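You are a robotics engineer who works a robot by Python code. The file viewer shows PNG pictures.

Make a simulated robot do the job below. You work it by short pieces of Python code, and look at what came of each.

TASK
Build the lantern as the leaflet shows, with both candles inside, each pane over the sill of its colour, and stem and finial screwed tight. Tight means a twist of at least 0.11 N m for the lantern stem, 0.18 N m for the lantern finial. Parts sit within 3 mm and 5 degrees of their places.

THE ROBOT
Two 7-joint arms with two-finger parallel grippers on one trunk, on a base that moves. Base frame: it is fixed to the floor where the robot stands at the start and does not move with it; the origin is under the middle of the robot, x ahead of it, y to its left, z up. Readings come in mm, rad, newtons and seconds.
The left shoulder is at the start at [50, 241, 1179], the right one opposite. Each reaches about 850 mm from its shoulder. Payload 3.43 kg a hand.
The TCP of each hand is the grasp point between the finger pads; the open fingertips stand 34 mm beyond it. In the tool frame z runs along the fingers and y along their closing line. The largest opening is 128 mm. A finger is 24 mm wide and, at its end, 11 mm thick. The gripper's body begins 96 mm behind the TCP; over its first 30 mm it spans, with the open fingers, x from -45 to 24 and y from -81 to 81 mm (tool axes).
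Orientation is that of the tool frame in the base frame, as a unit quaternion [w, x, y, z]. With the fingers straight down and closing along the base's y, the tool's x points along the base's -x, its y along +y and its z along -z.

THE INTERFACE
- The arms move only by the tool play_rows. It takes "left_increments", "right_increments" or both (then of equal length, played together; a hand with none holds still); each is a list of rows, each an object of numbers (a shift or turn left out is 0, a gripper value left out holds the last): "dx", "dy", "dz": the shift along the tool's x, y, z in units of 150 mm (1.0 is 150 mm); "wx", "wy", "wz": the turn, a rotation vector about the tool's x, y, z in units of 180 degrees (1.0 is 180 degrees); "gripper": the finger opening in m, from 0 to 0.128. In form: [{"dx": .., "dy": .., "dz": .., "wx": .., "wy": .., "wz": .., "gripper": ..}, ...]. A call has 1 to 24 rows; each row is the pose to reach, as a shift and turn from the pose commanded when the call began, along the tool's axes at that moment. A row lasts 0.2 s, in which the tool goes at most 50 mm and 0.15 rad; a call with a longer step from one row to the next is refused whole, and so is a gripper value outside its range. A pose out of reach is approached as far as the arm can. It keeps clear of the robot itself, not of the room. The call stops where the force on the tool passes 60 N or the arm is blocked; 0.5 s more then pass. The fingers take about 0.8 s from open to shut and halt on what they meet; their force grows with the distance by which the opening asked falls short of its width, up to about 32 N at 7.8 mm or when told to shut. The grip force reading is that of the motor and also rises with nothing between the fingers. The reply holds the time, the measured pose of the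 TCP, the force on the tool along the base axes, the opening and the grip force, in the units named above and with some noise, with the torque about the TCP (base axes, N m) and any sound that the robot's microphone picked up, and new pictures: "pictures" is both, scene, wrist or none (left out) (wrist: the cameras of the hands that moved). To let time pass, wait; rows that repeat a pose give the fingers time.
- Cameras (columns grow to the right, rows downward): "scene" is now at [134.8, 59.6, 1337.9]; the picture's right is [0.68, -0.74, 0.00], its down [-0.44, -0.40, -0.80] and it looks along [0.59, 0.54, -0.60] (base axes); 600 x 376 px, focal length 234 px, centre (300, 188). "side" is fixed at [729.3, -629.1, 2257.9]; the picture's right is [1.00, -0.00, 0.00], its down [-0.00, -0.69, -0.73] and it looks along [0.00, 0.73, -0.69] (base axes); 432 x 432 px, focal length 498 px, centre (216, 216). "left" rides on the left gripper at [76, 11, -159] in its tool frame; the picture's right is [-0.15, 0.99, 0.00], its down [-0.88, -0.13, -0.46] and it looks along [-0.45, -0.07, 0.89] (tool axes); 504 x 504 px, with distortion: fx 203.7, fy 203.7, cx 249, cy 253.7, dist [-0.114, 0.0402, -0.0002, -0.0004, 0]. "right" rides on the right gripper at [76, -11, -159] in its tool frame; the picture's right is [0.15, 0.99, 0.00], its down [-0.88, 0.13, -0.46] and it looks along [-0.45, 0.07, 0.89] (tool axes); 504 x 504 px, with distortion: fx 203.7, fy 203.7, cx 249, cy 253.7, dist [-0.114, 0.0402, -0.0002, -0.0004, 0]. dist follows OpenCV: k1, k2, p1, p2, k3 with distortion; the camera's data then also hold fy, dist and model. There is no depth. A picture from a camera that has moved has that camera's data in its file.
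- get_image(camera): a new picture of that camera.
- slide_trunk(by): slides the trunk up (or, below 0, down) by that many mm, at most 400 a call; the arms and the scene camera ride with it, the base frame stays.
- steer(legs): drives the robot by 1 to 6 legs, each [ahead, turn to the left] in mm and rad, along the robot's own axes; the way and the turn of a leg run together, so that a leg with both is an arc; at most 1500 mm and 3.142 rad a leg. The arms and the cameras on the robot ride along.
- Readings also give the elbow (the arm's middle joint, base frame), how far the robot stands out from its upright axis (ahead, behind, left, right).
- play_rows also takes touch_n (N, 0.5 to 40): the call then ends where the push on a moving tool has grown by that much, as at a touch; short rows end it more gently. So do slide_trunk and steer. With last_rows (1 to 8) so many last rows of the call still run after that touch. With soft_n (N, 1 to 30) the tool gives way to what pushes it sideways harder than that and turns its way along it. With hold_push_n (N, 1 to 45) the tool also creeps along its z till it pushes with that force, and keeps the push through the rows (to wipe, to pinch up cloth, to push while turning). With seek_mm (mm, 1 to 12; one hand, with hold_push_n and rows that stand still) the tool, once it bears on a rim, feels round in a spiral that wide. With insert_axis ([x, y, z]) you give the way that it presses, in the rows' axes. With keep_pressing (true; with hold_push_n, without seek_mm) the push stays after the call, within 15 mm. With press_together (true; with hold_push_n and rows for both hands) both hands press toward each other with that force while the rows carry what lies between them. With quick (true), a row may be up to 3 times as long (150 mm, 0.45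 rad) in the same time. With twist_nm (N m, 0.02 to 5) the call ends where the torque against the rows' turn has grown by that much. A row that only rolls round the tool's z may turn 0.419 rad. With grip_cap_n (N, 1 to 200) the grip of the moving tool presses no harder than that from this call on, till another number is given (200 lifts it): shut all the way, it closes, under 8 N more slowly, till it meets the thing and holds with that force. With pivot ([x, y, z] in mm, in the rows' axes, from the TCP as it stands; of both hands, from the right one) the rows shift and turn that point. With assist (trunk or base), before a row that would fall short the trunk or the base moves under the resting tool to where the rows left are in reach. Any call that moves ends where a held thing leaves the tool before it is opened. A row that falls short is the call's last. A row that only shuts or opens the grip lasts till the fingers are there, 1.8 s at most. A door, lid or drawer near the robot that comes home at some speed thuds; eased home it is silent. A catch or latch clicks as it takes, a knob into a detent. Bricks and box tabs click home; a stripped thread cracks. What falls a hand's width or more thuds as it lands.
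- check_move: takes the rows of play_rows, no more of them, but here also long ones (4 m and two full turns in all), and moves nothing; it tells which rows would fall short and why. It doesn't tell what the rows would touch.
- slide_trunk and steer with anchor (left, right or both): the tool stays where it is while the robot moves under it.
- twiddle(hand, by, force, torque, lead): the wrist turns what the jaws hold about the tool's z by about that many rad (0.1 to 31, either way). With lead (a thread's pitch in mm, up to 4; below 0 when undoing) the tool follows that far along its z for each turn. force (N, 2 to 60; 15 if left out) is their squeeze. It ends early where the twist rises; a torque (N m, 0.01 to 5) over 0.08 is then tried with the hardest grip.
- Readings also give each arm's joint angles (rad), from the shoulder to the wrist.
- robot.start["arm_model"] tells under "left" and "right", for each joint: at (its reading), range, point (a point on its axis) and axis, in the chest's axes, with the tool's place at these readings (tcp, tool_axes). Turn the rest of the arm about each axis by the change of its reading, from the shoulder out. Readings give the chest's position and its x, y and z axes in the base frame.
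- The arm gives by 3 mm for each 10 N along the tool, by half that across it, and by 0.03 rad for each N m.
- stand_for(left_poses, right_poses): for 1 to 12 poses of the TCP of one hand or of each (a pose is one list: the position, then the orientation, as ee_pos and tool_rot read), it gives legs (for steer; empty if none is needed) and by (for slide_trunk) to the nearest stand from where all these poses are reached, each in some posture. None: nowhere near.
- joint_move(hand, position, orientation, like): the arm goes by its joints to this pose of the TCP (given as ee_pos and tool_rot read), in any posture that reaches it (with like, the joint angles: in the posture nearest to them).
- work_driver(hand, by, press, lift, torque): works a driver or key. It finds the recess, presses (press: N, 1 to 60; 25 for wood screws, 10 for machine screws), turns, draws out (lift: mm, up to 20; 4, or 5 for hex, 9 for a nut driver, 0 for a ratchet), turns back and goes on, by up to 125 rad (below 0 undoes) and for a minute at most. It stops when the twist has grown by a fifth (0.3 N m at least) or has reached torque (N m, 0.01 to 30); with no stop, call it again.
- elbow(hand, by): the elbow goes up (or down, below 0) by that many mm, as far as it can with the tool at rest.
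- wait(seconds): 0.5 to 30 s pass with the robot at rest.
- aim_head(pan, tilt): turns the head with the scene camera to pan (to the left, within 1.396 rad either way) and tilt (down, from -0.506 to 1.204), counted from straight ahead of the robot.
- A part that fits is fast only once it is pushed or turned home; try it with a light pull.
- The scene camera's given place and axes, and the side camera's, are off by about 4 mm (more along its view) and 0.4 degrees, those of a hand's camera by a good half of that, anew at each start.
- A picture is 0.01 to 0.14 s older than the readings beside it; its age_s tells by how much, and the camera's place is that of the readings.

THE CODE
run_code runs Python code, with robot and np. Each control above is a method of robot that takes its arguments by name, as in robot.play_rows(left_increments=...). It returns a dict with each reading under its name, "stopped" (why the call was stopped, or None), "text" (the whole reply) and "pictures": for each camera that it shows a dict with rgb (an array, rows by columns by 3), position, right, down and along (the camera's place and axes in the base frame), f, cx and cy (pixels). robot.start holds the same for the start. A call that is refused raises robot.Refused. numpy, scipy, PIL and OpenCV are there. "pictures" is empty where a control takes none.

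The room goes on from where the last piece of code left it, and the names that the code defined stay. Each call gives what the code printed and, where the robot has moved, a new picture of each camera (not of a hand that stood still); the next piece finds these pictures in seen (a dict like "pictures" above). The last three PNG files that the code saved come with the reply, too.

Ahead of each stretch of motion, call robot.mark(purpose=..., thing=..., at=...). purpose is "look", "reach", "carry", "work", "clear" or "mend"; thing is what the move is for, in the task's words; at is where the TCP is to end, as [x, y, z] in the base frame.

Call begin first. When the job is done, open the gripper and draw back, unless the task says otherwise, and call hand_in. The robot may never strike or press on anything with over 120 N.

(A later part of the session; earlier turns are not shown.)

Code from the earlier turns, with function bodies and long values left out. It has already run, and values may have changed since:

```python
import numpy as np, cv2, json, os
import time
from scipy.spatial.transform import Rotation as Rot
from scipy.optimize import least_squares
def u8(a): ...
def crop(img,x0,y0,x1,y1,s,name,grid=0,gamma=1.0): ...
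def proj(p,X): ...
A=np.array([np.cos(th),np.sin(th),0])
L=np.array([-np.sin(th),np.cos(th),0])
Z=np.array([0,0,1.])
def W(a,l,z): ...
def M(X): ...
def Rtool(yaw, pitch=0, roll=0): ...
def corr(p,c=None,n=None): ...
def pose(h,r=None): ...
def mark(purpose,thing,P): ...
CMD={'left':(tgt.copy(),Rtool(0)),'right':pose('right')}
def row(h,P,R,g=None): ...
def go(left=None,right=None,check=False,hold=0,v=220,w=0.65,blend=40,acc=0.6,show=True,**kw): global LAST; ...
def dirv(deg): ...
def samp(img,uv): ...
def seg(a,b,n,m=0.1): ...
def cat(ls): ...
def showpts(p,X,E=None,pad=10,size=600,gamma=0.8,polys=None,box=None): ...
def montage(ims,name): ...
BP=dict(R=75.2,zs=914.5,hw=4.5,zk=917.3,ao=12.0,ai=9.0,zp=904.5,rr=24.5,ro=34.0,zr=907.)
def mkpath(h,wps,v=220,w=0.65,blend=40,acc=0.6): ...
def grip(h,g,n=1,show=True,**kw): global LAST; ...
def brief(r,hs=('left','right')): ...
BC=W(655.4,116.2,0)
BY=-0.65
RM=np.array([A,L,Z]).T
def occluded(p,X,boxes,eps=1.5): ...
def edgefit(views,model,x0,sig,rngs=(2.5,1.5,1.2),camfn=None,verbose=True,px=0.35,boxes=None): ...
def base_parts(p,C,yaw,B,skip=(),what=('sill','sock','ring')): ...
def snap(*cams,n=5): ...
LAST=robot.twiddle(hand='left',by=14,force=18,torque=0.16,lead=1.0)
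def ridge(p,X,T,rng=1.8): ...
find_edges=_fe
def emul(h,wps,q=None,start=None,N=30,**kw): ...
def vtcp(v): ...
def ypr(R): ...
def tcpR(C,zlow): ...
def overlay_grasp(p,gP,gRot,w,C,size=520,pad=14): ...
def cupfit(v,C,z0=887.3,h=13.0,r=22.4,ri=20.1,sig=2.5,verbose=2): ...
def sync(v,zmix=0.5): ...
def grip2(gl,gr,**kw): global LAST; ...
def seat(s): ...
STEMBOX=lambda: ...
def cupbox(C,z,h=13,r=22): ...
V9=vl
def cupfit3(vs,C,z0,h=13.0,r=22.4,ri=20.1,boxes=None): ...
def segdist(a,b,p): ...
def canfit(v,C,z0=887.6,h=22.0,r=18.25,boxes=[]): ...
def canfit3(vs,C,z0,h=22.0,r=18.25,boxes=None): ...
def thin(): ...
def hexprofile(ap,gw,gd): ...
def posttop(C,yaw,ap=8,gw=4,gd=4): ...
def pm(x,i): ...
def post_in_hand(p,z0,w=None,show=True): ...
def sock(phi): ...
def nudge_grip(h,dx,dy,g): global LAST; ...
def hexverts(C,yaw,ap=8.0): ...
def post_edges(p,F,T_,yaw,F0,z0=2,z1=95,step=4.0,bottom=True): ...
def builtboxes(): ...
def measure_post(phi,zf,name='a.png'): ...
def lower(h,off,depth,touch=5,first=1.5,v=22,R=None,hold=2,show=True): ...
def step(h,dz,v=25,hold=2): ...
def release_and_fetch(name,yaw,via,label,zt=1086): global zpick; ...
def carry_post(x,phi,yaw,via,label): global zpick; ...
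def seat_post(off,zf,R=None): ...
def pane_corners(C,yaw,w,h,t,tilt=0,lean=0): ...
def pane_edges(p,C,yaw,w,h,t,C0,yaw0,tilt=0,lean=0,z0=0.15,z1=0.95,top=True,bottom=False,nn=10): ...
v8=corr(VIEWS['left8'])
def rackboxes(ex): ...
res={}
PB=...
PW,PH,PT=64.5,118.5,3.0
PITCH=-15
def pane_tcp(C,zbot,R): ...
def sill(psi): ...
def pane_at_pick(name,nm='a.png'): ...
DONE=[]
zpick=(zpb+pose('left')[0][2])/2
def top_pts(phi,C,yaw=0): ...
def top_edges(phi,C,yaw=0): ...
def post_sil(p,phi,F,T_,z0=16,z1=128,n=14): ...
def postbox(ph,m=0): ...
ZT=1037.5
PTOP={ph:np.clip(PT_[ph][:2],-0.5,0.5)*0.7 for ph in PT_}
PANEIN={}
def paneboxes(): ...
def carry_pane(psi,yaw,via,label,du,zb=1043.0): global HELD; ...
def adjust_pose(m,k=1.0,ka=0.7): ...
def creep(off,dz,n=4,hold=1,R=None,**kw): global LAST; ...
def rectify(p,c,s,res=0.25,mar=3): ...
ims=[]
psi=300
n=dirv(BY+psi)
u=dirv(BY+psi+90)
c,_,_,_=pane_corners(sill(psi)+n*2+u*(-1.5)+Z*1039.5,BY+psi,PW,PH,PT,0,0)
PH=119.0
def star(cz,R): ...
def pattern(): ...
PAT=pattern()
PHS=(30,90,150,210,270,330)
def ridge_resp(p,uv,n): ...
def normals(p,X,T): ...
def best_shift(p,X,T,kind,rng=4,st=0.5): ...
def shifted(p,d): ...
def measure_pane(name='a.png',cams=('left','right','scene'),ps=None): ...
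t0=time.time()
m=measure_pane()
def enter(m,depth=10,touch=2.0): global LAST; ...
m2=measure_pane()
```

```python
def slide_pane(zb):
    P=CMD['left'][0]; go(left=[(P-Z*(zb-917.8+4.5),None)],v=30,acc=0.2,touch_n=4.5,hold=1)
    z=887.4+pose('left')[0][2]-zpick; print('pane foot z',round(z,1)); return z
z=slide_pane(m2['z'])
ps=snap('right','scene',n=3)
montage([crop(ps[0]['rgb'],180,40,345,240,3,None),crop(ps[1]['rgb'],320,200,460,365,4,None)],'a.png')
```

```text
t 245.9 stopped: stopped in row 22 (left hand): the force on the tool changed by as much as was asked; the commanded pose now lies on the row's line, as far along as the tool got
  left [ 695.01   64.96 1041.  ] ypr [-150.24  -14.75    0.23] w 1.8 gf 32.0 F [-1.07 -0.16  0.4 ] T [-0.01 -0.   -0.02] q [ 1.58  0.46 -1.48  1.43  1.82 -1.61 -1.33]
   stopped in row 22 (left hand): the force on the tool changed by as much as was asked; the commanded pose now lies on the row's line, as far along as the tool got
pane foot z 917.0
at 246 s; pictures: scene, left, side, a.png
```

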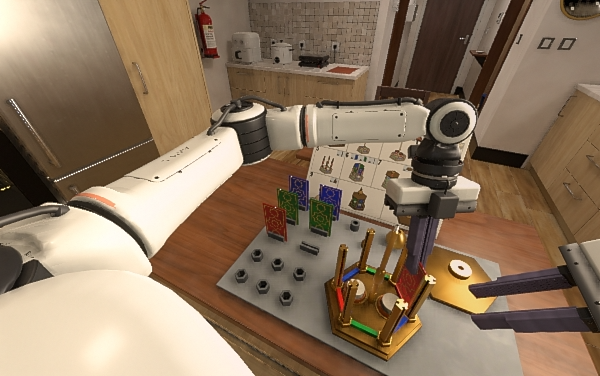

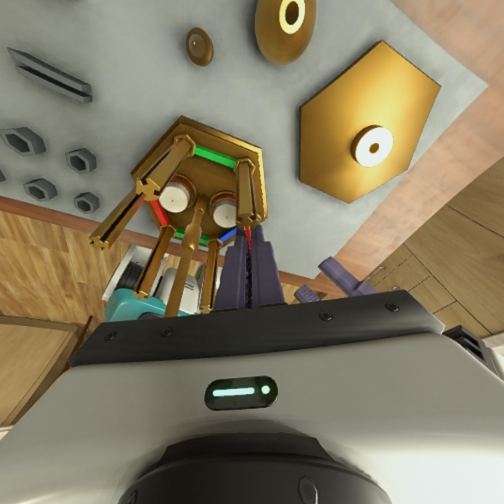

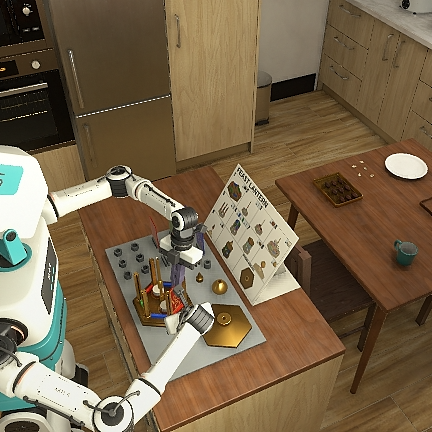

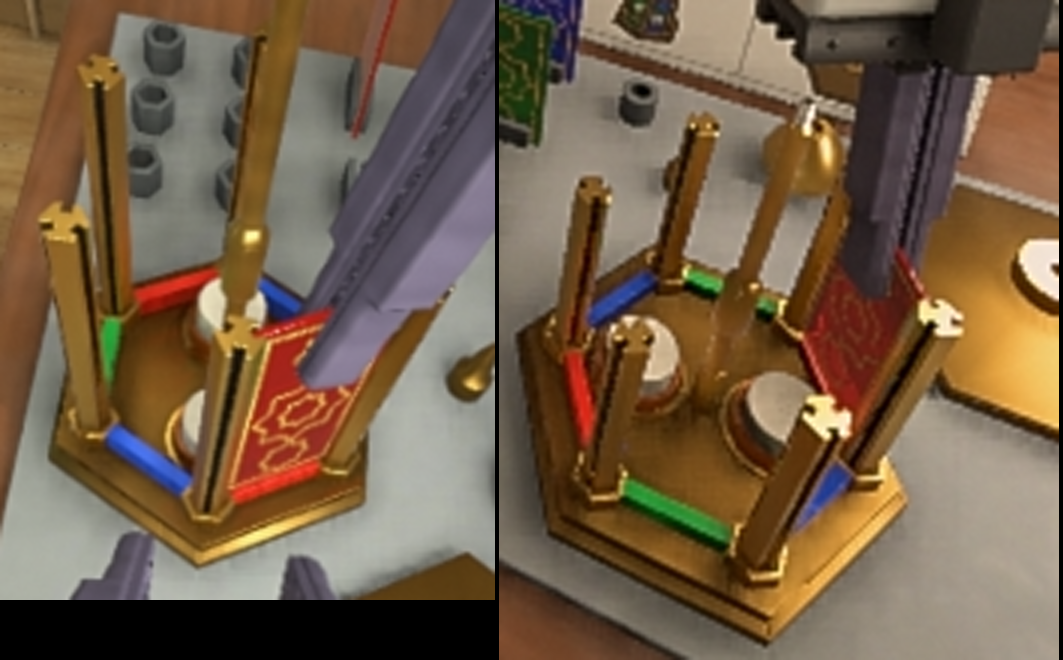

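```python
def next_pane(done,psi_done,name,via,labels):
    global zpick
    DONE.append(done); PANEIN[psi_done]=1
    P=pose('left')[0]; CMD['left']=(P,CMD['left'][1]); y0=ypr(CMD['left'][1])[0]
    mark('clear',labels[0],P+Z*50); grip('left',0.022,show=False)
    Rg=Rtool(-90.6,PITCH); g=pane_tcp(W(*PB[name],0),887.4,Rg); n=len(via)+1
    lw=[(P*[1,1,0]+Z*1094,None)]+[(W(a,l,1092),Rtool(y0+(-90.6-y0)*(i+1)/n,PITCH)) for i,(a,l) in enumerate(via)]+[(g+Z*60,Rg),(g,Rg)]
    o=emul('left',lw,N=10); print('emul: elbow z',round(min(e[1][2] for e in o)),'err',round(max(e[3] for e in o),1))
    mark('reach',labels[1],g); go(left=lw,v=200,blend=[14]+[40]*len(via)+[16],hold=1)
    d=pane_at_pick(name,'b.png'); zb=pose('left')[0][2]
    if abs(d[0])>4 or abs(d[1])>6: raise Exception('pane off')
    if abs(d[0])>0.8: nudge_grip('left',0,float(d[0]),0.0)
    else: grip('left',0.0)
    zpick=(zb+pose('left')[0][2])/2; return float(d[1])
du=next_pane('red2',300,'red1',[(745,110),(742,230)],('first red pane','second red pane'))
assert 1<LAST['left_grip_width']<4
carry_pane(120,-150,[(700,300,None,0.45)],'second red pane',du)
m=measure_pane()
```

```text
emul: elbow z 1232 err 0.0
t 251.7 stopped: None
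  left [ 733.92  399.43 1013.6 ] ypr [-91.3  -15.15   0.54] w 21.7 gf 0.1 F [ 0.27  0.1  -0.2 ] T [ 0.01 -0.04  0.02] q [ 1.47  1.44 -1.43  1.76  1.78 -1.45 -0.98]
fit [733.   391.29  -0.84  -0.03] +- [0.5  1.54 0.32 0.  ] n/med [(26, 0.13)]
pane foot minus fingertip centre [-0.03  0.33] tip z 980.4 [-91.31 -15.09   0.57]
t 252.5 stopped: None
  left [ 733.69  399.42 1013.5 ] ypr [-91.25 -15.23   0.59] w 2.0 gf 32.4 F [ 0.22  0.23 -0.6 ] T [-0.02  0.08  0.01] q [ 1.47  1.44 -1.43  1.76  1.78 -1.45 -0.98]
   left_mean force: [0.17, 0.08, -0.01] | right_mean force: [0.13, -0.14, -0.16]
emul end [ 1.73  0.78 -1.24  1.79  2.05 -1.88 -1.16] err 0.0 j6 -1.93
t 256.0 stopped: None
  left [ 631.04  179.17 1169.2 ] ypr [-150.67  -14.54    0.39] w 1.9 gf 32.4 F [-0.04 -0.09  0.1 ] T [-0.01 -0.   -0.01] q [ 1.84  0.81 -1.38  1.8   2.1  -1.8  -1.2 ]
by tcp [  -0.29   -0.03 1042.42   -0.18    0.69    0.74] fit [   0.51    0.9  1042.71   -0.17    0.84    0.71] +- [0.24 0.27 0.21 0.25 0.51 0.29] posts n -0.22 -0.05 u -0.2 -0.48 pane res [(0, 30, 0.12), (1, 37, 0.1), (2, 44, 0.28)]
ERR normal 0.65 along 1.24 yaw -0.04  z 1042.7 tilt 0.84 lean 0.71
at 256 s; pictures: scene, left, side, b.png, a.png
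```

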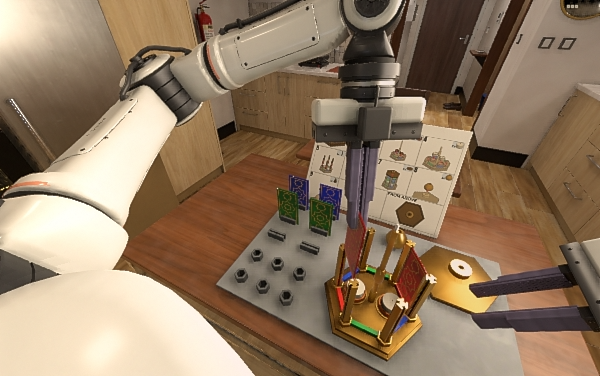

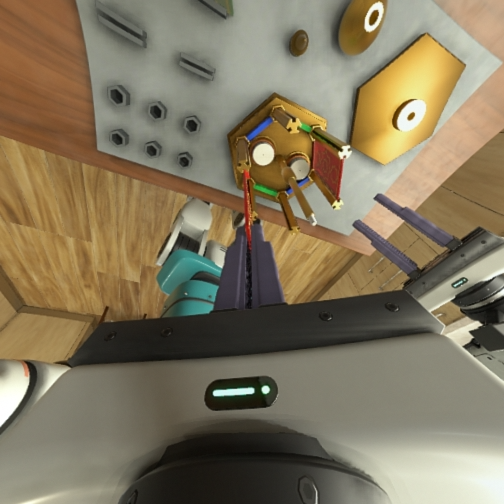

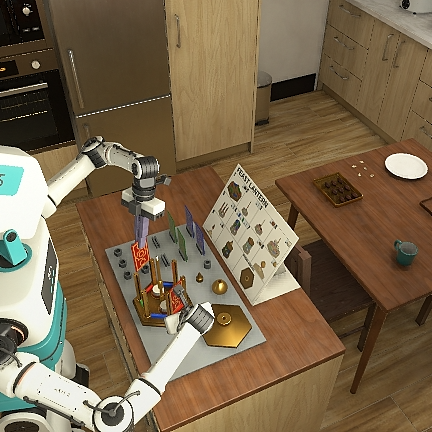

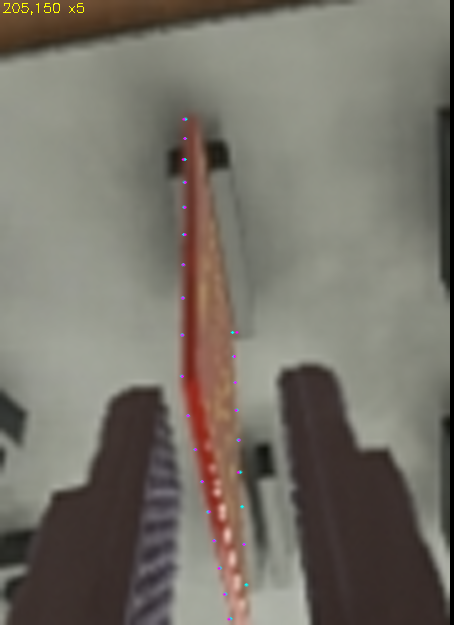

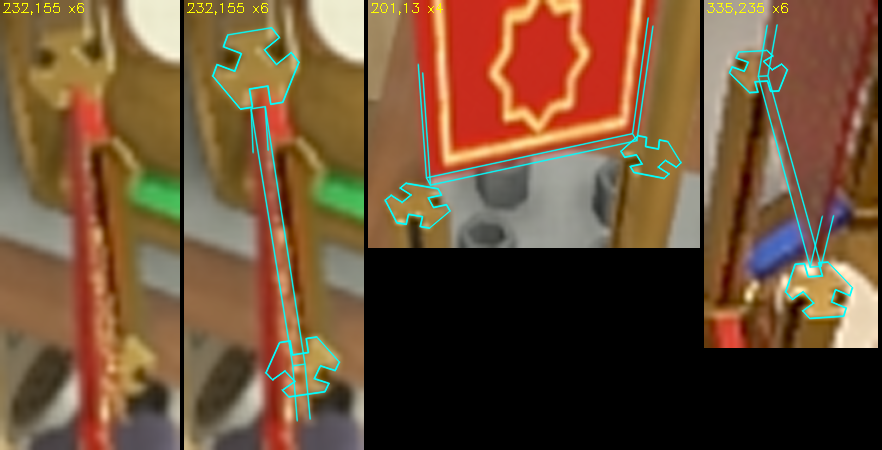

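```python
def align_and_enter(m,maxit=3):
    for it in range(maxit):
        gap=m['z']-ZT
        if abs(m['en'])<0.75 and abs(m['eu'])<1.1 and gap<3.2: break
        if abs(m['ey'])>0.45:
            P_,R_=adjust_pose(dict(m,tilt=0,lean=0),0,1.0); old=CMD['left']; creep(m['off']-M(P_-old[0])[:2],-max(0,gap-2.2),n=5,R=R_)
        else: creep(m['off']*0.95,-max(0,gap-2.2),n=5)
        m=measure_pane()
    else:
        if not(abs(m['en'])<0.75 and abs(m['eu'])<1.1): print('not aligned'); return m,False
    enter(m); z=887.4+pose('left')[0][2]-zpick
    return m,(LAST['stopped'] is None and z<1032)
m,ok=align_and_enter(m)
if ok: z=slide_pane(887.4+pose('left')[0][2]-zpick)
```

```text
t 257.3 stopped: None
  left [ 631.66  177.66 1164.8 ] ypr [-150.67  -14.54    0.39] w 1.9 gf 32.5 F [ 0.69  1.   -0.8 ] T [-0.01 -0.   -0.01] q [ 1.84  0.81 -1.38  1.8   2.1  -1.8  -1.21]
by tcp [  -0.17   -1.99 1038.79   -0.17    0.85    0.63] fit [   0.57   -0.   1039.54   -0.13    1.      0.65] +- [0.24 0.27 0.22 0.25 0.51 0.28] posts n -0.19 -0.1 u -0.24 -0.57 pane res [(0, 33, 0.11), (1, 39, 0.08), (2, 51, 0.31)]
ERR normal 0.71 along 0.41 yaw -0.05  z 1039.5 tilt 1.00 lean 0.65
t 259.1 stopped: stopped in row 7 (left hand): the force on the tool changed by as much as was asked; the commanded pose now lies on the row's line, as far along as the tool got
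  left [ 630.18  178.03 1163.  ] ypr [-150.68  -14.44    0.44] w 1.9 gf 31.7 F [ 0.33 -0.71 -0.2 ] T [-0.01 -0.02 -0.01] q [ 1.83  0.81 -1.38  1.8   2.09 -1.8  -1.21]
   stopped in row 7 (left hand): the force on the tool changed by as much as was asked; the commanded pose now lies on the row's line, as far along as the tool got
pane foot z 1036.9
at 259 s; pictures: scene, left, side, a.png
```

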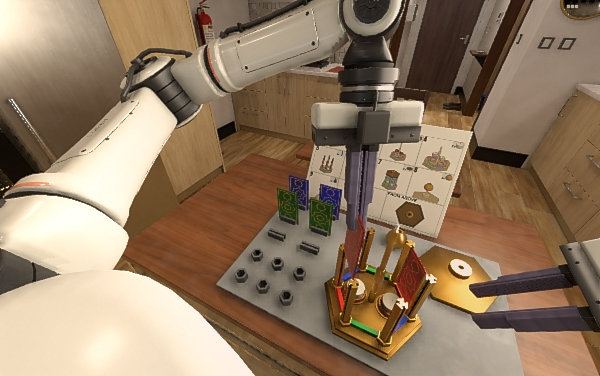

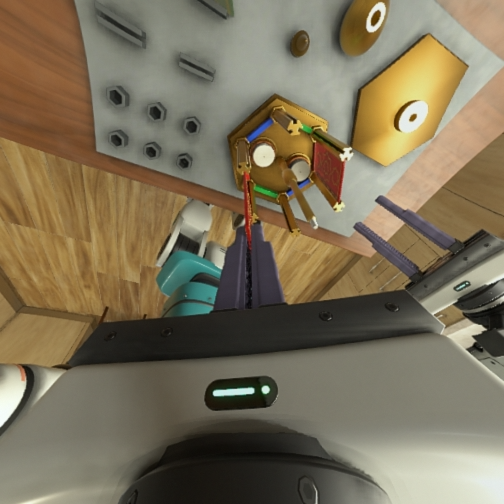

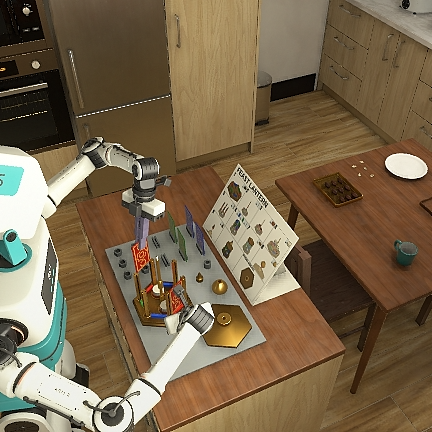

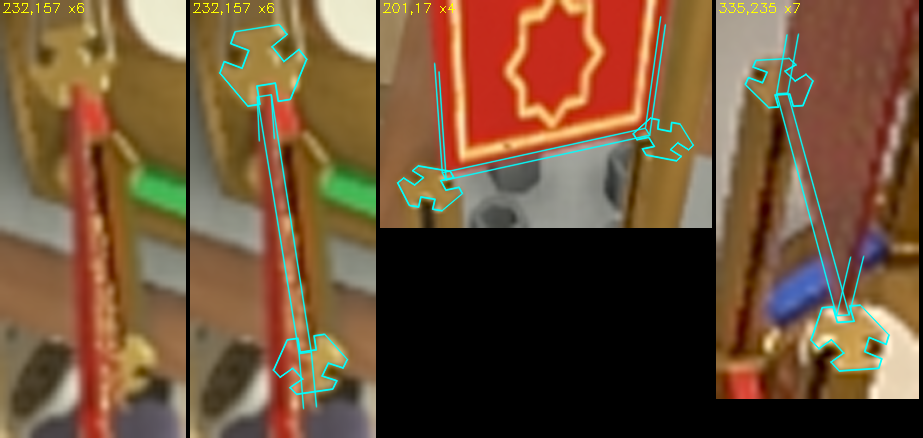

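```python
m=measure_pane()
```

```text
by tcp [  -0.53   -1.76 1037.63   -0.13    0.78    0.76] fit [   0.64   -0.14 1037.79   -0.11    1.01    0.78] +- [0.24 0.27 0.22 0.25 0.5  0.28] posts n -0.23 -0.07 u -0.3 -0.52 pane res [(0, 32, 0.12), (1, 41, 0.11), (2, 46, 0.26)]
ERR normal 0.79 along 0.27 yaw 0.01  z 1037.8 tilt 1.01 lean 0.78
at 259 s; pictures: a.png
```

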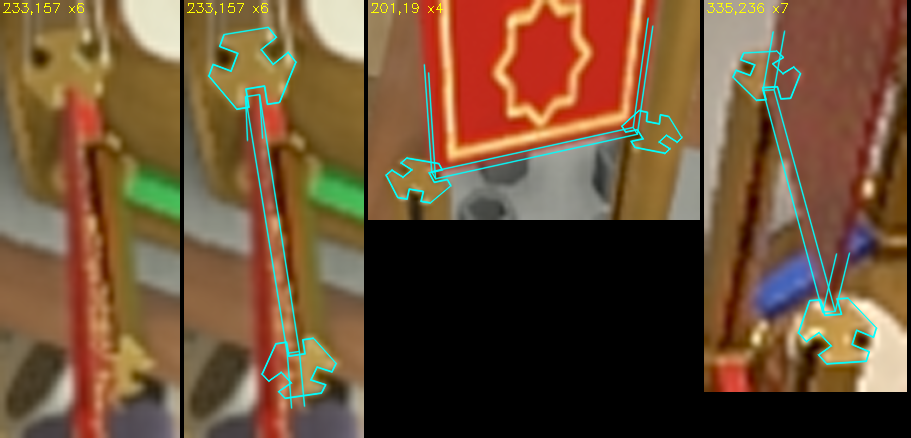

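```python
def align_and_enter(m,maxit=5,gapw=1.8):
    for it in range(maxit+1):
        gap=m['z']-ZT
        if abs(m['en'])<0.33 and abs(m['eu'])<0.85 and abs(m['ey'])<0.5 and gap<3.2: break
        if it==maxit: print('not aligned'); return m,False
        dz=gapw-gap if (gap>3.0 or gap<0.7) else 0
        psi=HELD['psi']; off=M(dirv(BY+psi)*m['en']*(abs(m['en'])>0.15)+dirv(BY+psi+90)*m['eu']*(abs(m['eu'])>0.5))[:2]
        if abs(m['ey'])>0.4:
            P_,R_=adjust_pose(dict(m,tilt=0,lean=0),0,1.0); old=CMD['left']; creep(off-M(P_-old[0])[:2],dz,n=4,R=R_)
        else: creep(off,dz,n=4)
        m=measure_pane()
    enter(dict(m,off=np.zeros(2))); z=887.4+pose('left')[0][2]-zpick
    return m,(LAST['stopped'] is None and z<1032)
def enter(m,depth=10,touch=2.0):
    global LAST
    P,R=CMD['left']; gap=m['z']-ZT
    pts=[-Z*z for z in np.concatenate([np.arange(0.8,gap+3,1.2),np.arange(gap+4,gap+depth+.1,2.5)])]; pts+=[pts[-1]]*2
    LAST=robot.play_rows(left_increments=[row('left',P+p_,R) for p_ in pts],touch_n=touch)
    CMD['left']=(P+pts[-1],R) if not LAST['stopped'] else (pose('left')[0],R); brief(LAST,('left',)); print('pane foot z',round(887.4+pose('left')[0][2]-zpick,1))
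m,ok=align_and_enter(m)
if ok: z=slide_pane(887.4+pose('left')[0][2]-zpick)
```

```text
t 261.0 stopped: None
  left [ 630.99  175.99 1167.5 ] ypr [-150.67  -14.54    0.39] w 1.9 gf 31.4 F [ 1.51  0.62 -1.  ] T [-0.02 -0.   -0.03] q [ 1.84  0.8  -1.38  1.79  2.1  -1.81 -1.2 ]
by tcp [  -3.25   -0.31 1041.51   -0.09    0.81    0.85] fit [  -1.58    0.98 1042.04    0.02    0.89    0.93] +- [0.27 0.28 0.22 0.27 0.51 0.3 ] posts n -0.26 0.04 u -0.23 -0.5 pane res [(0, 31, 0.24), (1, 38, 0.1), (2, 39, 0.27)]
ERR normal -1.47 along 1.35 yaw 0.26  z 1042.0 tilt 0.89 lean 0.93
t 262.1 stopped: None
  left [ 633.41  179.49 1165.4 ] ypr [-150.53  -14.6     0.47] w 1.9 gf 32.5 F [-1.39  0.1  -0.6 ] T [ 0.03  0.01 -0.03] q [ 1.83  0.81 -1.38  1.8   2.09 -1.81 -1.21]
by tcp [  -0.14   -2.72 1039.61   -0.14    0.72    0.75] fit [   0.94   -1.99 1039.2    -0.02    0.85    0.74] +- [0.25 0.28 0.22 0.26 0.51 0.28] posts n -0.21 0.04 u -0.26 -0.49 pane res [(0, 30, 0.12), (1, 33, 0.09), (2, 45, 0.26)]
ERR normal 1.03 along -1.61 yaw 0.17  z 1039.2 tilt 0.85 lean 0.74
t 263.2 stopped: None
  left [ 631.95  178.52 1166.2 ] ypr [-150.68  -14.44    0.44] w 1.9 gf 31.6 F [ 0.22  0.23 -0.5 ] T [-0.   -0.01  0.02] q [ 1.83  0.81 -1.38  1.8   2.09 -1.8  -1.21]
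by tcp [  -2.37   -1.61 1039.14   -0.15    0.83    0.77] fit [  -0.11   -0.32 1039.06   -0.13    0.97    0.7 ] +- [0.25 0.29 0.22 0.26 0.51 0.28] posts n -0.34 -0.02 u -0.23 -0.51 pane res [(0, 31, 0.12), (1, 34, 0.14), (2, 43, 0.25)]
ERR normal 0.07 along 0.05 yaw 0.12  z 1039.1 tilt 0.97 lean 0.70
t 265.2 stopped: None
  left [ 631.61  178.02 1155.8 ] ypr [-150.68  -14.44    0.44] w 1.9 gf 31.8 F [-0.28  0.35 -0.6 ] T [-0.04 -0.02  0.01] q [ 1.81  0.81 -1.38  1.81  2.07 -1.79 -1.21]
   left_mean force: [-0.28, 0.02, -0.33] | right_mean force: [0.35, 0.04, 0.33]
pane foot z 1029.6
t 270.7 stopped: stopped in row 22 (left hand): the force on the tool changed by as much as was asked; the commanded pose now lies on the row's line, as far along as the tool got
  left [ 631.17  177.56 1043.6 ] ypr [-150.63  -14.86    0.48] w 1.9 gf 32.2 F [-0.54  0.03  0.5 ] T [-0.    0.02  0.02] q [ 1.59  0.87 -1.48  1.93  1.87 -1.59 -1.26]
   stopped in row 22 (left hand): the force on the tool changed by as much as was asked; the commanded pose now lies on the row's line, as far along as the tool got
pane foot z 917.4
at 271 s; pictures: scene, left, side, a.png
```

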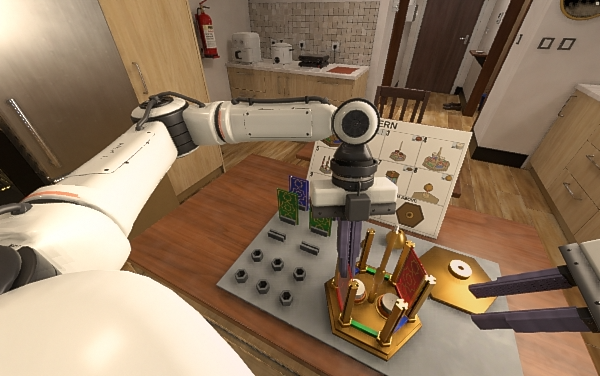

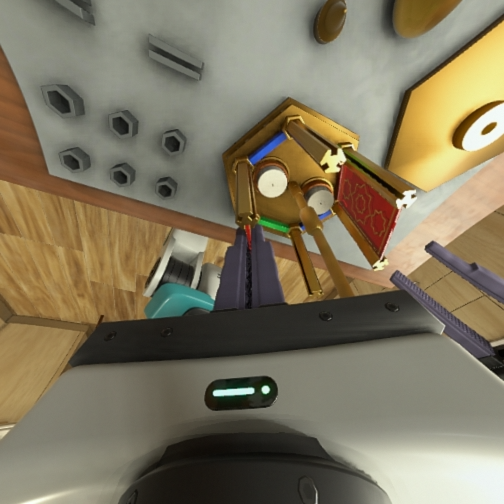

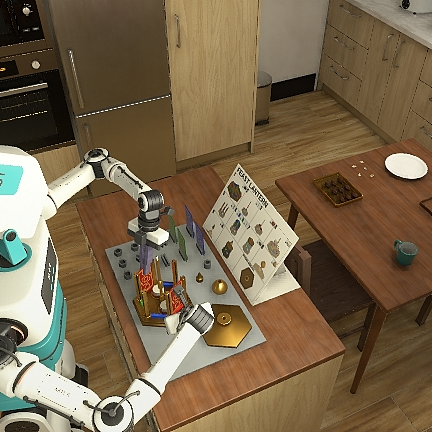

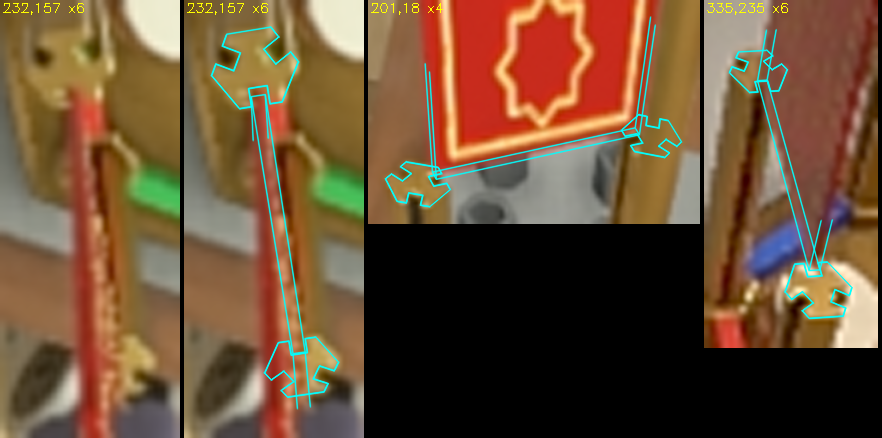

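```python
def go_tail(h,wps,tail=5.0,nt=5,**kw):
    # as go, but the last few mm are a slow sink within the same flow
    global LAST
    wps=list(wps); Pend=np.array(wps[-1][0]); wps[-1]=(Pend+Z*tail,)+tuple(wps[-1][1:])
    f,dur=mkpath(h,wps,**kw); N=int(np.ceil(dur/0.2)); seq=[f((i+1)/N) for i in range(N)]; R=seq[-1][1]
    seq+=[(Pend+Z*tail*(1-(i+1)/nt)**1.5,R,None) for i in range(nt)]+[(Pend,R,None)]
    nch=int(np.ceil(len(seq)/24)); per=int(np.ceil(len(seq)/nch))
    for i0 in range(0,len(seq),per):
        ch=seq[i0:i0+per]; LAST=robot.play_rows(**{h+'_increments':[row(h,p,R_) for p,R_,g in ch]}); CMD[h]=ch[-1][:2]
        if LAST['stopped']: CMD[h]=pose(h); break
    brief(LAST,(h,))
def carry_pane(psi,yaw,via,label,du,zb=1042.5):
    global HELD
    Rp=Rtool(yaw+BY,PITCH); u=dirv(yaw+BY+180); p0=CMD['left'][0].copy()
    t=pane_tcp(sill(psi)-u*du,zb,Rp); t[2]=p0[2]+(zb-887.4); zc=t[2]+22
    y0=ypr(CMD['left'][1])[0]; n=len(via)
    lw=[(p0+Z*45,None)]+[(W(a,l,zc if z is None else z),Rtool(y0+(yaw+BY-y0)*f,PITCH)) for a,l,z,f in via]+[(t+Z*22,Rp),(t,Rp)]
    o=emul('left',lw,N=12); print('emul end',o[-1][0],'err',round(max(e[3] for e in o),1),'j6',round(min(e[0][5] for e in o),2))
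    mark('carry',label,t-Z*(zb-917.8))
    go_tail('left',lw,v=170,w=0.55,blend=[20]+[35]*n+[10]); HELD=dict(psi=psi,du=du,yaw=yaw)
du=next_pane('red1',120,'green2',[],('second red pane','first green pane'))
assert 1<LAST['left_grip_width']<4
carry_pane(0,-90,[(765,235,None,0.5)],'first green pane',du)
m=measure_pane()
```

```text
emul: elbow z 1231 err 0.0
t 276.0 stopped: None
  left [ 805.2   298.91 1012.  ] ypr [-90.86 -15.37   0.35] w 21.5 gf 0.0 F [0.44 0.23 0.5 ] T [-0.02 -0.01 -0.01] q [ 1.55  1.07 -1.52  1.5   1.76 -1.43 -0.87]
fit [801.87 291.26  -0.47  -0.02] +- [0.64 1.77 0.4  0.01] n/med [(13, 0.22)]
pane foot minus fingertip centre [-4.08  3.  ] tip z 980.4 [-90.96 -15.51   0.39]
Traceback (most recent call last):
  File "code77", line 22, in <module>
    du=next_pane('red1',120,'green2',[],('second red pane','first green pane'))
  File "code73", line 12, in next_pane
    if abs(d[0])>4 or abs(d[1])>6: raise Exception('pane off')
                                   ^^^^^^^^^^^^^^^^^^^^^^^^^^^
Exception: pane off
at 276 s; pictures: scene, left, side, b.png
```

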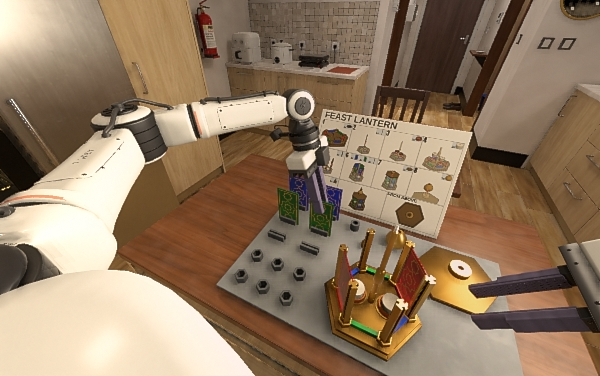

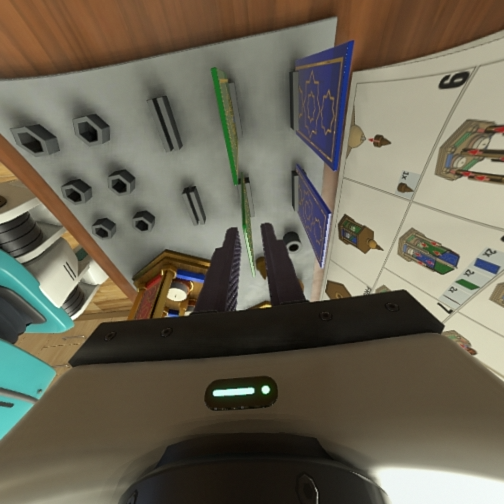

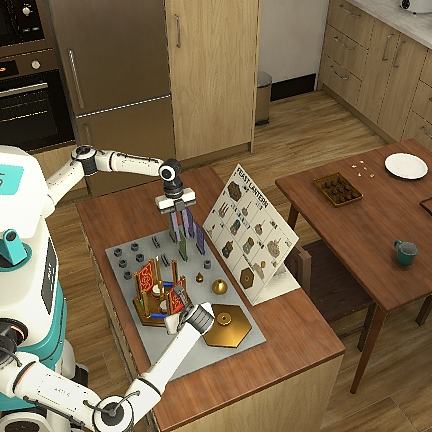

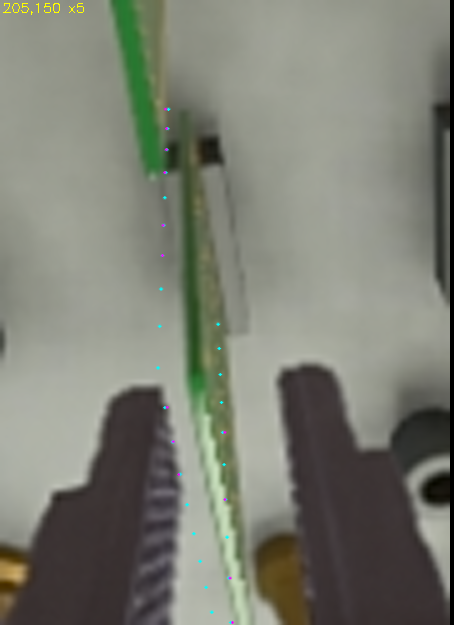

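```python
def pane_at_pick(name,nm='a.png'):
    pl,=snap('left',n=4); v=corr(pl); v['boxes']=thin()[:6]+[(W(a-1.6,l,947),RM,np.array([5,33.5,60])) for k,(a,l) in PB.items() if k!=name and k not in DONE]
    C0=W(*PB[name],887.4)
    def md(x,i): return pane_edges(v,W(x[0],x[1],887.4),x[2],PW,PH,PT,C0,-0.6,lean=x[3],z0=0.02,z1=0.98,nn=16)
    best=None
    for da in np.arange(-4,4.1,1.0):
        x,E=edgefit([v],md,[PB[name][0]+da,PB[name][1],-0.6,-0.026],[2,2,.5,.008],rngs=(1.5,1.0),verbose=False)
        X,T=md(x,0); d=np.abs(((proj(v,X)-E[0][0])*E[0][1]).sum(1)); sc=(E[0][2]*(d<0.4)).sum()
        if best is None or sc>best[0]: best=(sc,x,E)
    sc,x,E=best
    P,R=vtcp(v); tip=P+R@np.array([0,0,34.]); d=W(x[0],x[1],0)-tip*[1,1,0]; print('score',round(sc,1),x,'pane foot minus fingertip centre',M(d)[:2],'tip z',round(tip[2],1),ypr(R))
    montage([showpts(v,md(x,0)[0],E[0],size=400,box=(225,160,275,275))],nm); return M(d)[:2]
d=pane_at_pick('green2','b.png'); zb=pose('left')[0][2]
assert abs(d[0])<2.6
if abs(d[0])>0.8: nudge_grip('left',0,float(d[0]),0.0)
else: grip('left',0.0)
zpick=(zb+pose('left')[0][2])/2
assert 1<LAST['left_grip_width']<4
carry_pane(0,-90,[(765,235,None,0.5)],'first green pane',float(np.clip(d[1],-2,2)))
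m=measure_pane()
```

```text
score 27.0 [804.81 290.11  -1.    -0.02] pane foot minus fingertip centre [-1.13  1.84] tip z 980.4 [-90.96 -15.51   0.39]
t 276.9 stopped: None
  left [ 803.13  299.44 1014.1 ] ypr [-90.84 -15.34   0.18] w 2.0 gf 32.4 F [-1.26  0.37 -0.2 ] T [-0.01  0.09  0.03] q [ 1.55  1.07 -1.52  1.5   1.76 -1.43 -0.87]
emul end [ 1.84  0.7  -1.42  1.61  1.88 -1.63 -0.3 ] err 0.0 j6 -1.74
t 280.9 stopped: None
  left [ 721.38  124.06 1168.9 ] ypr [-90.86 -15.37   0.35] w 1.9 gf 32.0 F [-0.31 -0.19 -0.5 ] T [0.01 0.03 0.03] q [ 1.84  0.7  -1.43  1.61  1.88 -1.62 -0.32]
by tcp [   0.49    0.74 1043.02   -0.41    0.59   -0.68] fit [   0.22   -0.52 1042.85   -0.46    0.41   -0.53] +- [0.22 0.32 0.25 0.2  0.43 0.24] posts n -0.05 0.29 u -0.28 0.04 pane res [(0, 36, 0.15), (1, 73, 0.13), (2, 65, 0.1)]
ERR normal 0.10 along -0.40 yaw -0.20  z 1042.9 tilt 0.41 lean -0.53
at 281 s; pictures: scene, left, side, b.png, a.png
```

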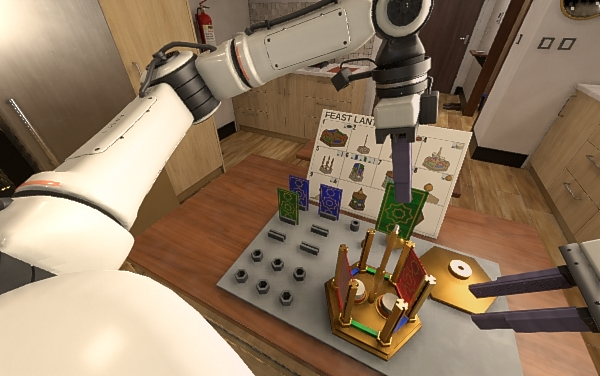

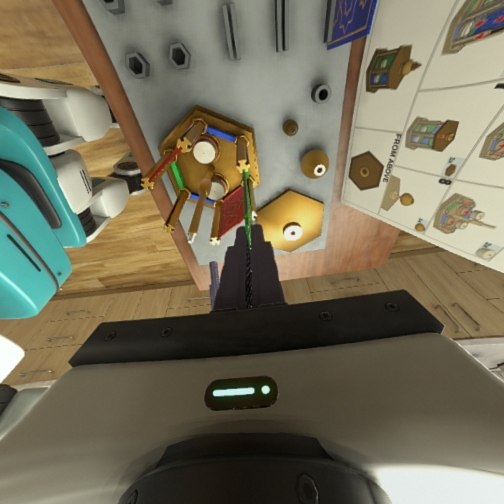

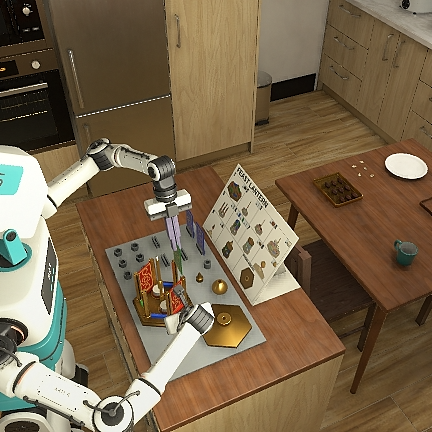

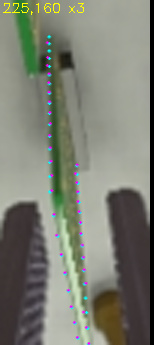

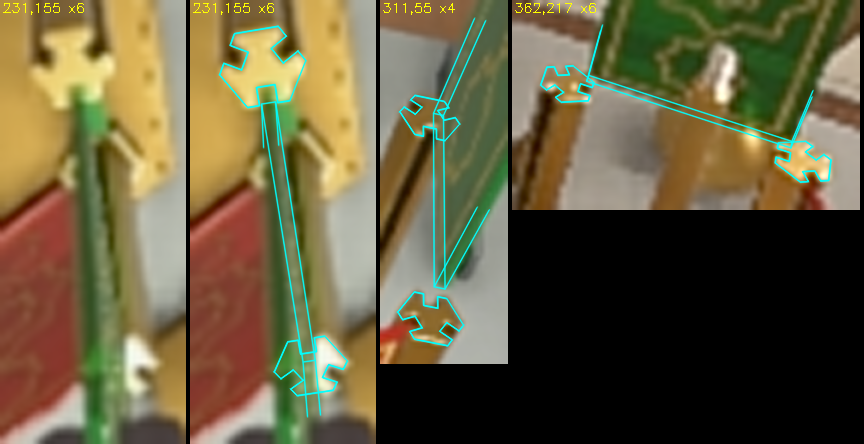

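```python
enter(m)
ok=LAST['stopped'] is None
if ok: z=slide_pane(887.4+pose('left')[0][2]-zpick)
else: m=measure_pane()
```

```text
t 283.5 stopped: None
  left [ 720.53  123.91 1153.8 ] ypr [-90.86 -15.37   0.35] w 1.9 gf 31.3 F [ 0.64 -0.75 -0.6 ] T [ 0.05 -0.02  0.01] q [ 1.81  0.71 -1.44  1.63  1.86 -1.59 -0.31]
   left_mean force: [-0.24, -0.39, -0.2] | right_mean force: [-0.1, 0.22, 0.12]
pane foot z 1028.1
t 288.9 stopped: stopped in row 22 (left hand): the force on the tool changed by as much as was asked; the commanded pose now lies on the row's line, as far along as the tool got
  left [ 721.67  124.92 1044.1 ] ypr [-90.85 -15.28   0.28] w 1.9 gf 32.0 F [-0.49  0.12  0.7 ] T [ 0.05  0.04 -0.01] q [ 1.63  0.77 -1.52  1.74  1.7  -1.39 -0.31]
   stopped in row 22 (left hand): the force on the tool changed by as much as was asked; the commanded pose now lies on the row's line, as far along as the tool got
pane foot z 918.4
at 289 s; pictures: scene, left, side
```

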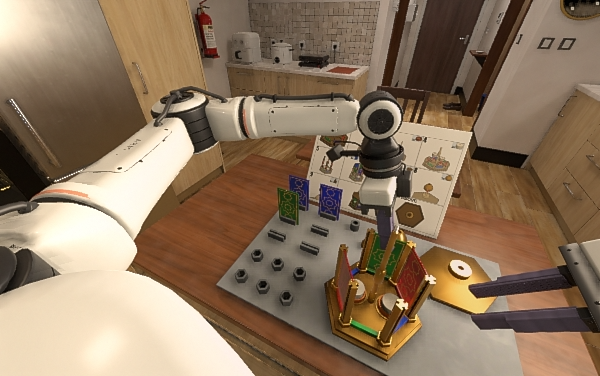

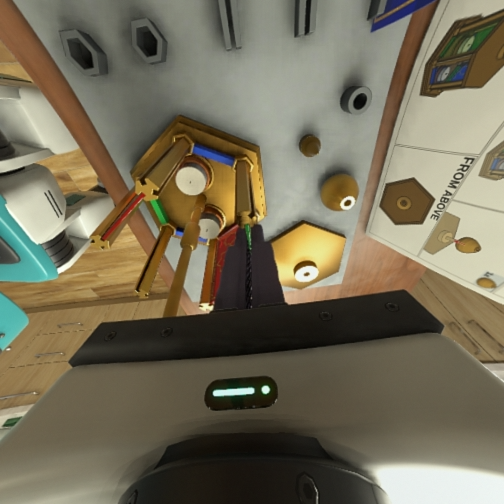

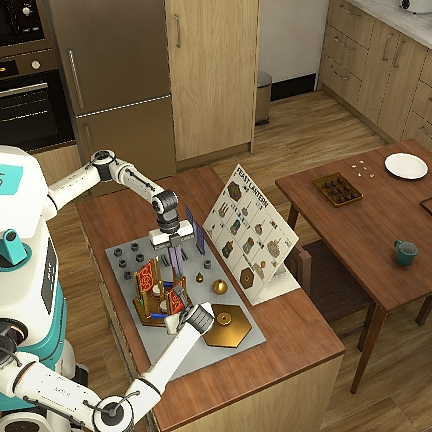

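```python
du=next_pane('green2',0,'green1',[],('first green pane','second green pane'))
assert 1<LAST['left_grip_width']<4
carry_pane(180,-90,[(700,320,None,0.4),(597,210,None,0.8)],'second green pane',float(np.clip(du,-2,2)))
m=measure_pane()
```

```text
emul: elbow z 1230 err 0.0
t 293.7 stopped: None
  left [ 804.23  395.96 1014.4 ] ypr [-90.85 -15.28   0.28] w 22.1 gf 0.1 F [-0.51  0.79 -0.3 ] T [ 0.01 -0.02  0.03] q [ 1.52  1.24 -1.47  1.43  1.78 -1.49 -1.1 ]
score 19.5 [805.01 390.37  -0.89  -0.02] pane foot minus fingertip centre [1.   1.56] tip z 981.2 [-90.82 -15.27   0.34]
t 294.6 stopped: None
  left [ 803.25  397.64 1015.9 ] ypr [-90.7  -15.21   0.36] w 2.0 gf 32.3 F [0.53 0.19 0.8 ] T [ 0.02  0.04 -0.04] q [ 1.52  1.23 -1.47  1.42  1.78 -1.49 -1.1 ]
emul end [ 1.88  0.77 -1.34  2.07  1.97 -1.58  0.1 ] err 0.0 j6 -1.83
t 299.5 stopped: None
  left [ 589.58  124.63 1168.4 ] ypr [-90.86 -15.37   0.35] w 2.0 gf 31.9 F [-0.36 -0.05 -0.6 ] T [-0.04 -0.03  0.03] q [ 1.91  0.79 -1.38  2.08  1.98 -1.55  0.08]
by tcp [   0.64    0.66 1040.18   -0.33   -0.59    0.35] fit [   1.24   -0.81 1040.67   -0.32   -0.28    0.43] +- [0.19 0.29 0.33 0.2  0.39 0.24] posts n -0.48 0.26 u -0.22 -0.1 pane res [(0, 36, 0.14), (1, 30, 0.13), (2, 77, 0.1)]
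ERR normal 1.34 along -0.65 yaw 0.24  z 1040.7 tilt -0.28 lean 0.43
at 300 s; pictures: scene, left, side, b.png, a.png
```

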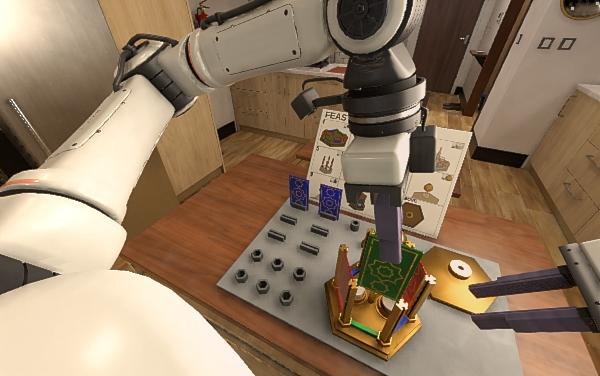

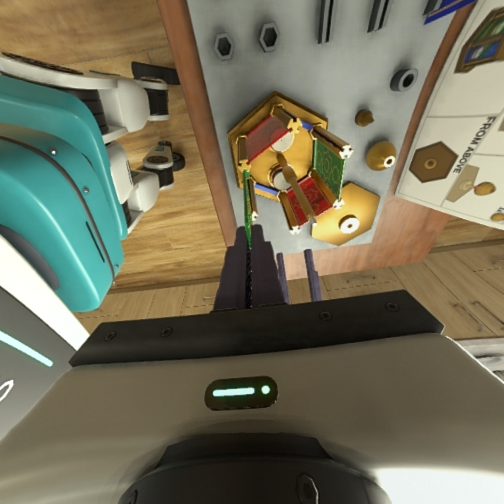

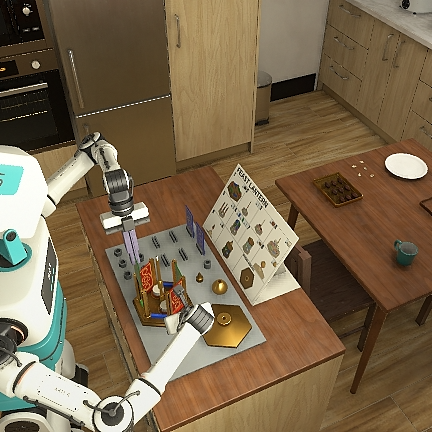

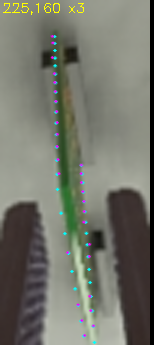

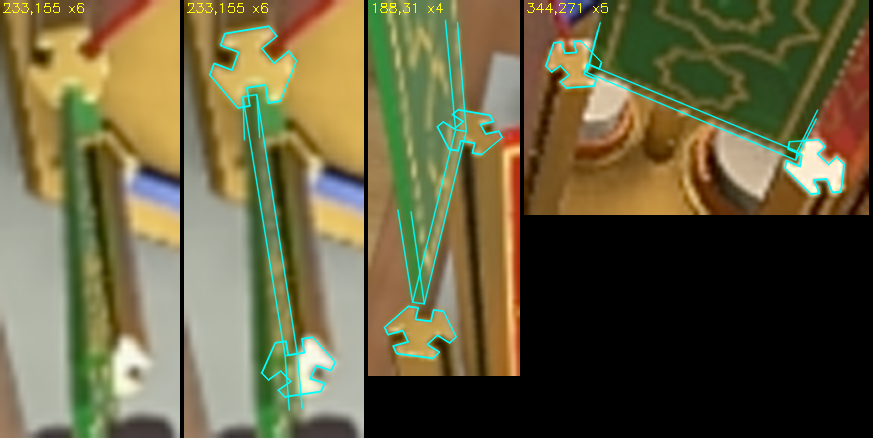

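```python
def align_and_enter(m,maxit=4):
    for it in range(maxit+1):
        gap=m['z']-ZT
        if abs(m['en'])<0.33 and abs(m['eu'])<0.85 and abs(m['ey'])<0.5: break
        if it==maxit: print('not aligned'); return m,False
        dz=2.5 if gap<0.6 else -float(np.clip((gap-1.0)*0.45,0,2.5))
        psi=HELD['psi']; off=M(dirv(BY+psi)*m['en']*(abs(m['en'])>0.15)+dirv(BY+psi+90)*m['eu']*(abs(m['eu'])>0.4))[:2]
        if abs(m['ey'])>0.4:
            P_,R_=adjust_pose(dict(m,tilt=0,lean=0),0,1.0); old=CMD['left']; creep(off-M(P_-old[0])[:2],dz,n=4,R=R_)
        else: creep(off,dz,n=4)
        m=measure_pane()
    enter(m); z=887.4+pose('left')[0][2]-zpick
    return m,(LAST['stopped'] is None and z<1032)
m,ok=align_and_enter(m)
if ok: z=slide_pane(887.4+pose('left')[0][2]-zpick)
else: m=measure_pane()
```

```text
t 300.8 stopped: None
  left [ 590.09  123.62 1167.3 ] ypr [-90.86 -15.37   0.35] w 2.0 gf 31.9 F [ 0.9 -0.2  0.1] T [-0.04 -0.04 -0.01] q [ 1.91  0.78 -1.38  2.08  1.97 -1.55  0.08]
by tcp [  -0.05    0.76 1039.88   -0.38   -0.6     0.49] fit [   0.78   -0.09 1040.46   -0.34   -0.31    0.48] +- [0.19 0.29 0.33 0.2  0.4  0.24] posts n -0.39 0.33 u -0.29 -0.13 pane res [(0, 37, 0.14), (1, 30, 0.19), (2, 76, 0.09)]
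ERR normal 0.81 along 0.11 yaw 0.20  z 1040.5 tilt -0.31 lean 0.48
t 301.9 stopped: None
  left [ 591.81  124.91 1166.7 ] ypr [-90.86 -15.37   0.35] w 2.0 gf 31.7 F [ 0.19 -0.31  0.  ] T [0.01 0.   0.01] q [ 1.91  0.78 -1.38  2.07  1.97 -1.55  0.07]
by tcp [  -1.75    0.94 1038.96   -0.4    -0.56    0.45] fit [  -0.67    0.14 1039.52   -0.23   -0.23    0.36] +- [0.19 0.29 0.34 0.2  0.39 0.23] posts n -0.41 0.32 u -0.3 -0.17 pane res [(0, 37, 0.16), (1, 29, 0.12), (2, 76, 0.09)]
ERR normal -0.63 along 0.37 yaw 0.32  z 1039.5 tilt -0.23 lean 0.36
t 303.0 stopped: None
  left [ 591.4   124.99 1166.  ] ypr [-90.86 -15.37   0.35] w 2.0 gf 31.7 F [-0.04 -0.31  0.2 ] T [-0.   -0.01  0.01] q [ 1.9   0.78 -1.38  2.07  1.97 -1.55  0.08]
   left_mean force: [-0.25, -0.01, -0.34] | right_mean force: [0.27, -0.12, -0.07]
by tcp [  -1.08    0.76 1038.58   -0.37   -0.51    0.42] fit [  -0.68    0.27 1038.61   -0.15   -0.22    0.35] +- [0.19 0.29 0.34 0.2  0.39 0.23] posts n -0.39 0.29 u -0.32 -0.11 pane res [(0, 38, 0.15), (1, 32, 0.12), (2, 77, 0.08)]
ERR normal -0.63 along 0.49 yaw 0.36  z 1038.6 tilt -0.22 lean 0.35
t 304.1 stopped: None
  left [ 591.54  125.04 1166.1 ] ypr [-90.86 -15.37   0.35] w 2.0 gf 32.0 F [ 0.31  0.19 -0.1 ] T [-0.01 -0.   -0.01] q [ 1.9   0.78 -1.38  2.07  1.97 -1.55  0.08]
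   left_mean force: [0.23, -0.27, -0.16] | right_mean force: [0.19, 0.0, -0.02]
by tcp [  -1.1     0.76 1038.64   -0.37   -0.51    0.42] fit [  -0.71    0.22 1038.63   -0.14   -0.21    0.36] +- [0.19 0.29 0.34 0.2  0.39 0.23] posts n -0.37 0.33 u -0.31 -0.15 pane res [(0, 38, 0.14), (1, 32, 0.16), (2, 77, 0.08)]
ERR normal -0.69 along 0.45 yaw 0.40  z 1038.6 tilt -0.21 lean 0.36
not aligned
by tcp [  -1.1     0.76 1038.64   -0.37   -0.51    0.42] fit [  -0.71    0.22 1038.6    -0.14   -0.21    0.36] +- [0.19 0.29 0.34 0.2  0.39 0.23] posts n -0.38 0.33 u -0.31 -0.14 pane res [(0, 38, 0.15), (1, 32, 0.16), (2, 76, 0.08)]
ERR normal -0.69 along 0.44 yaw 0.40  z 1038.6 tilt -0.21 lean 0.36
at 304 s; pictures: scene, side, a.png
```

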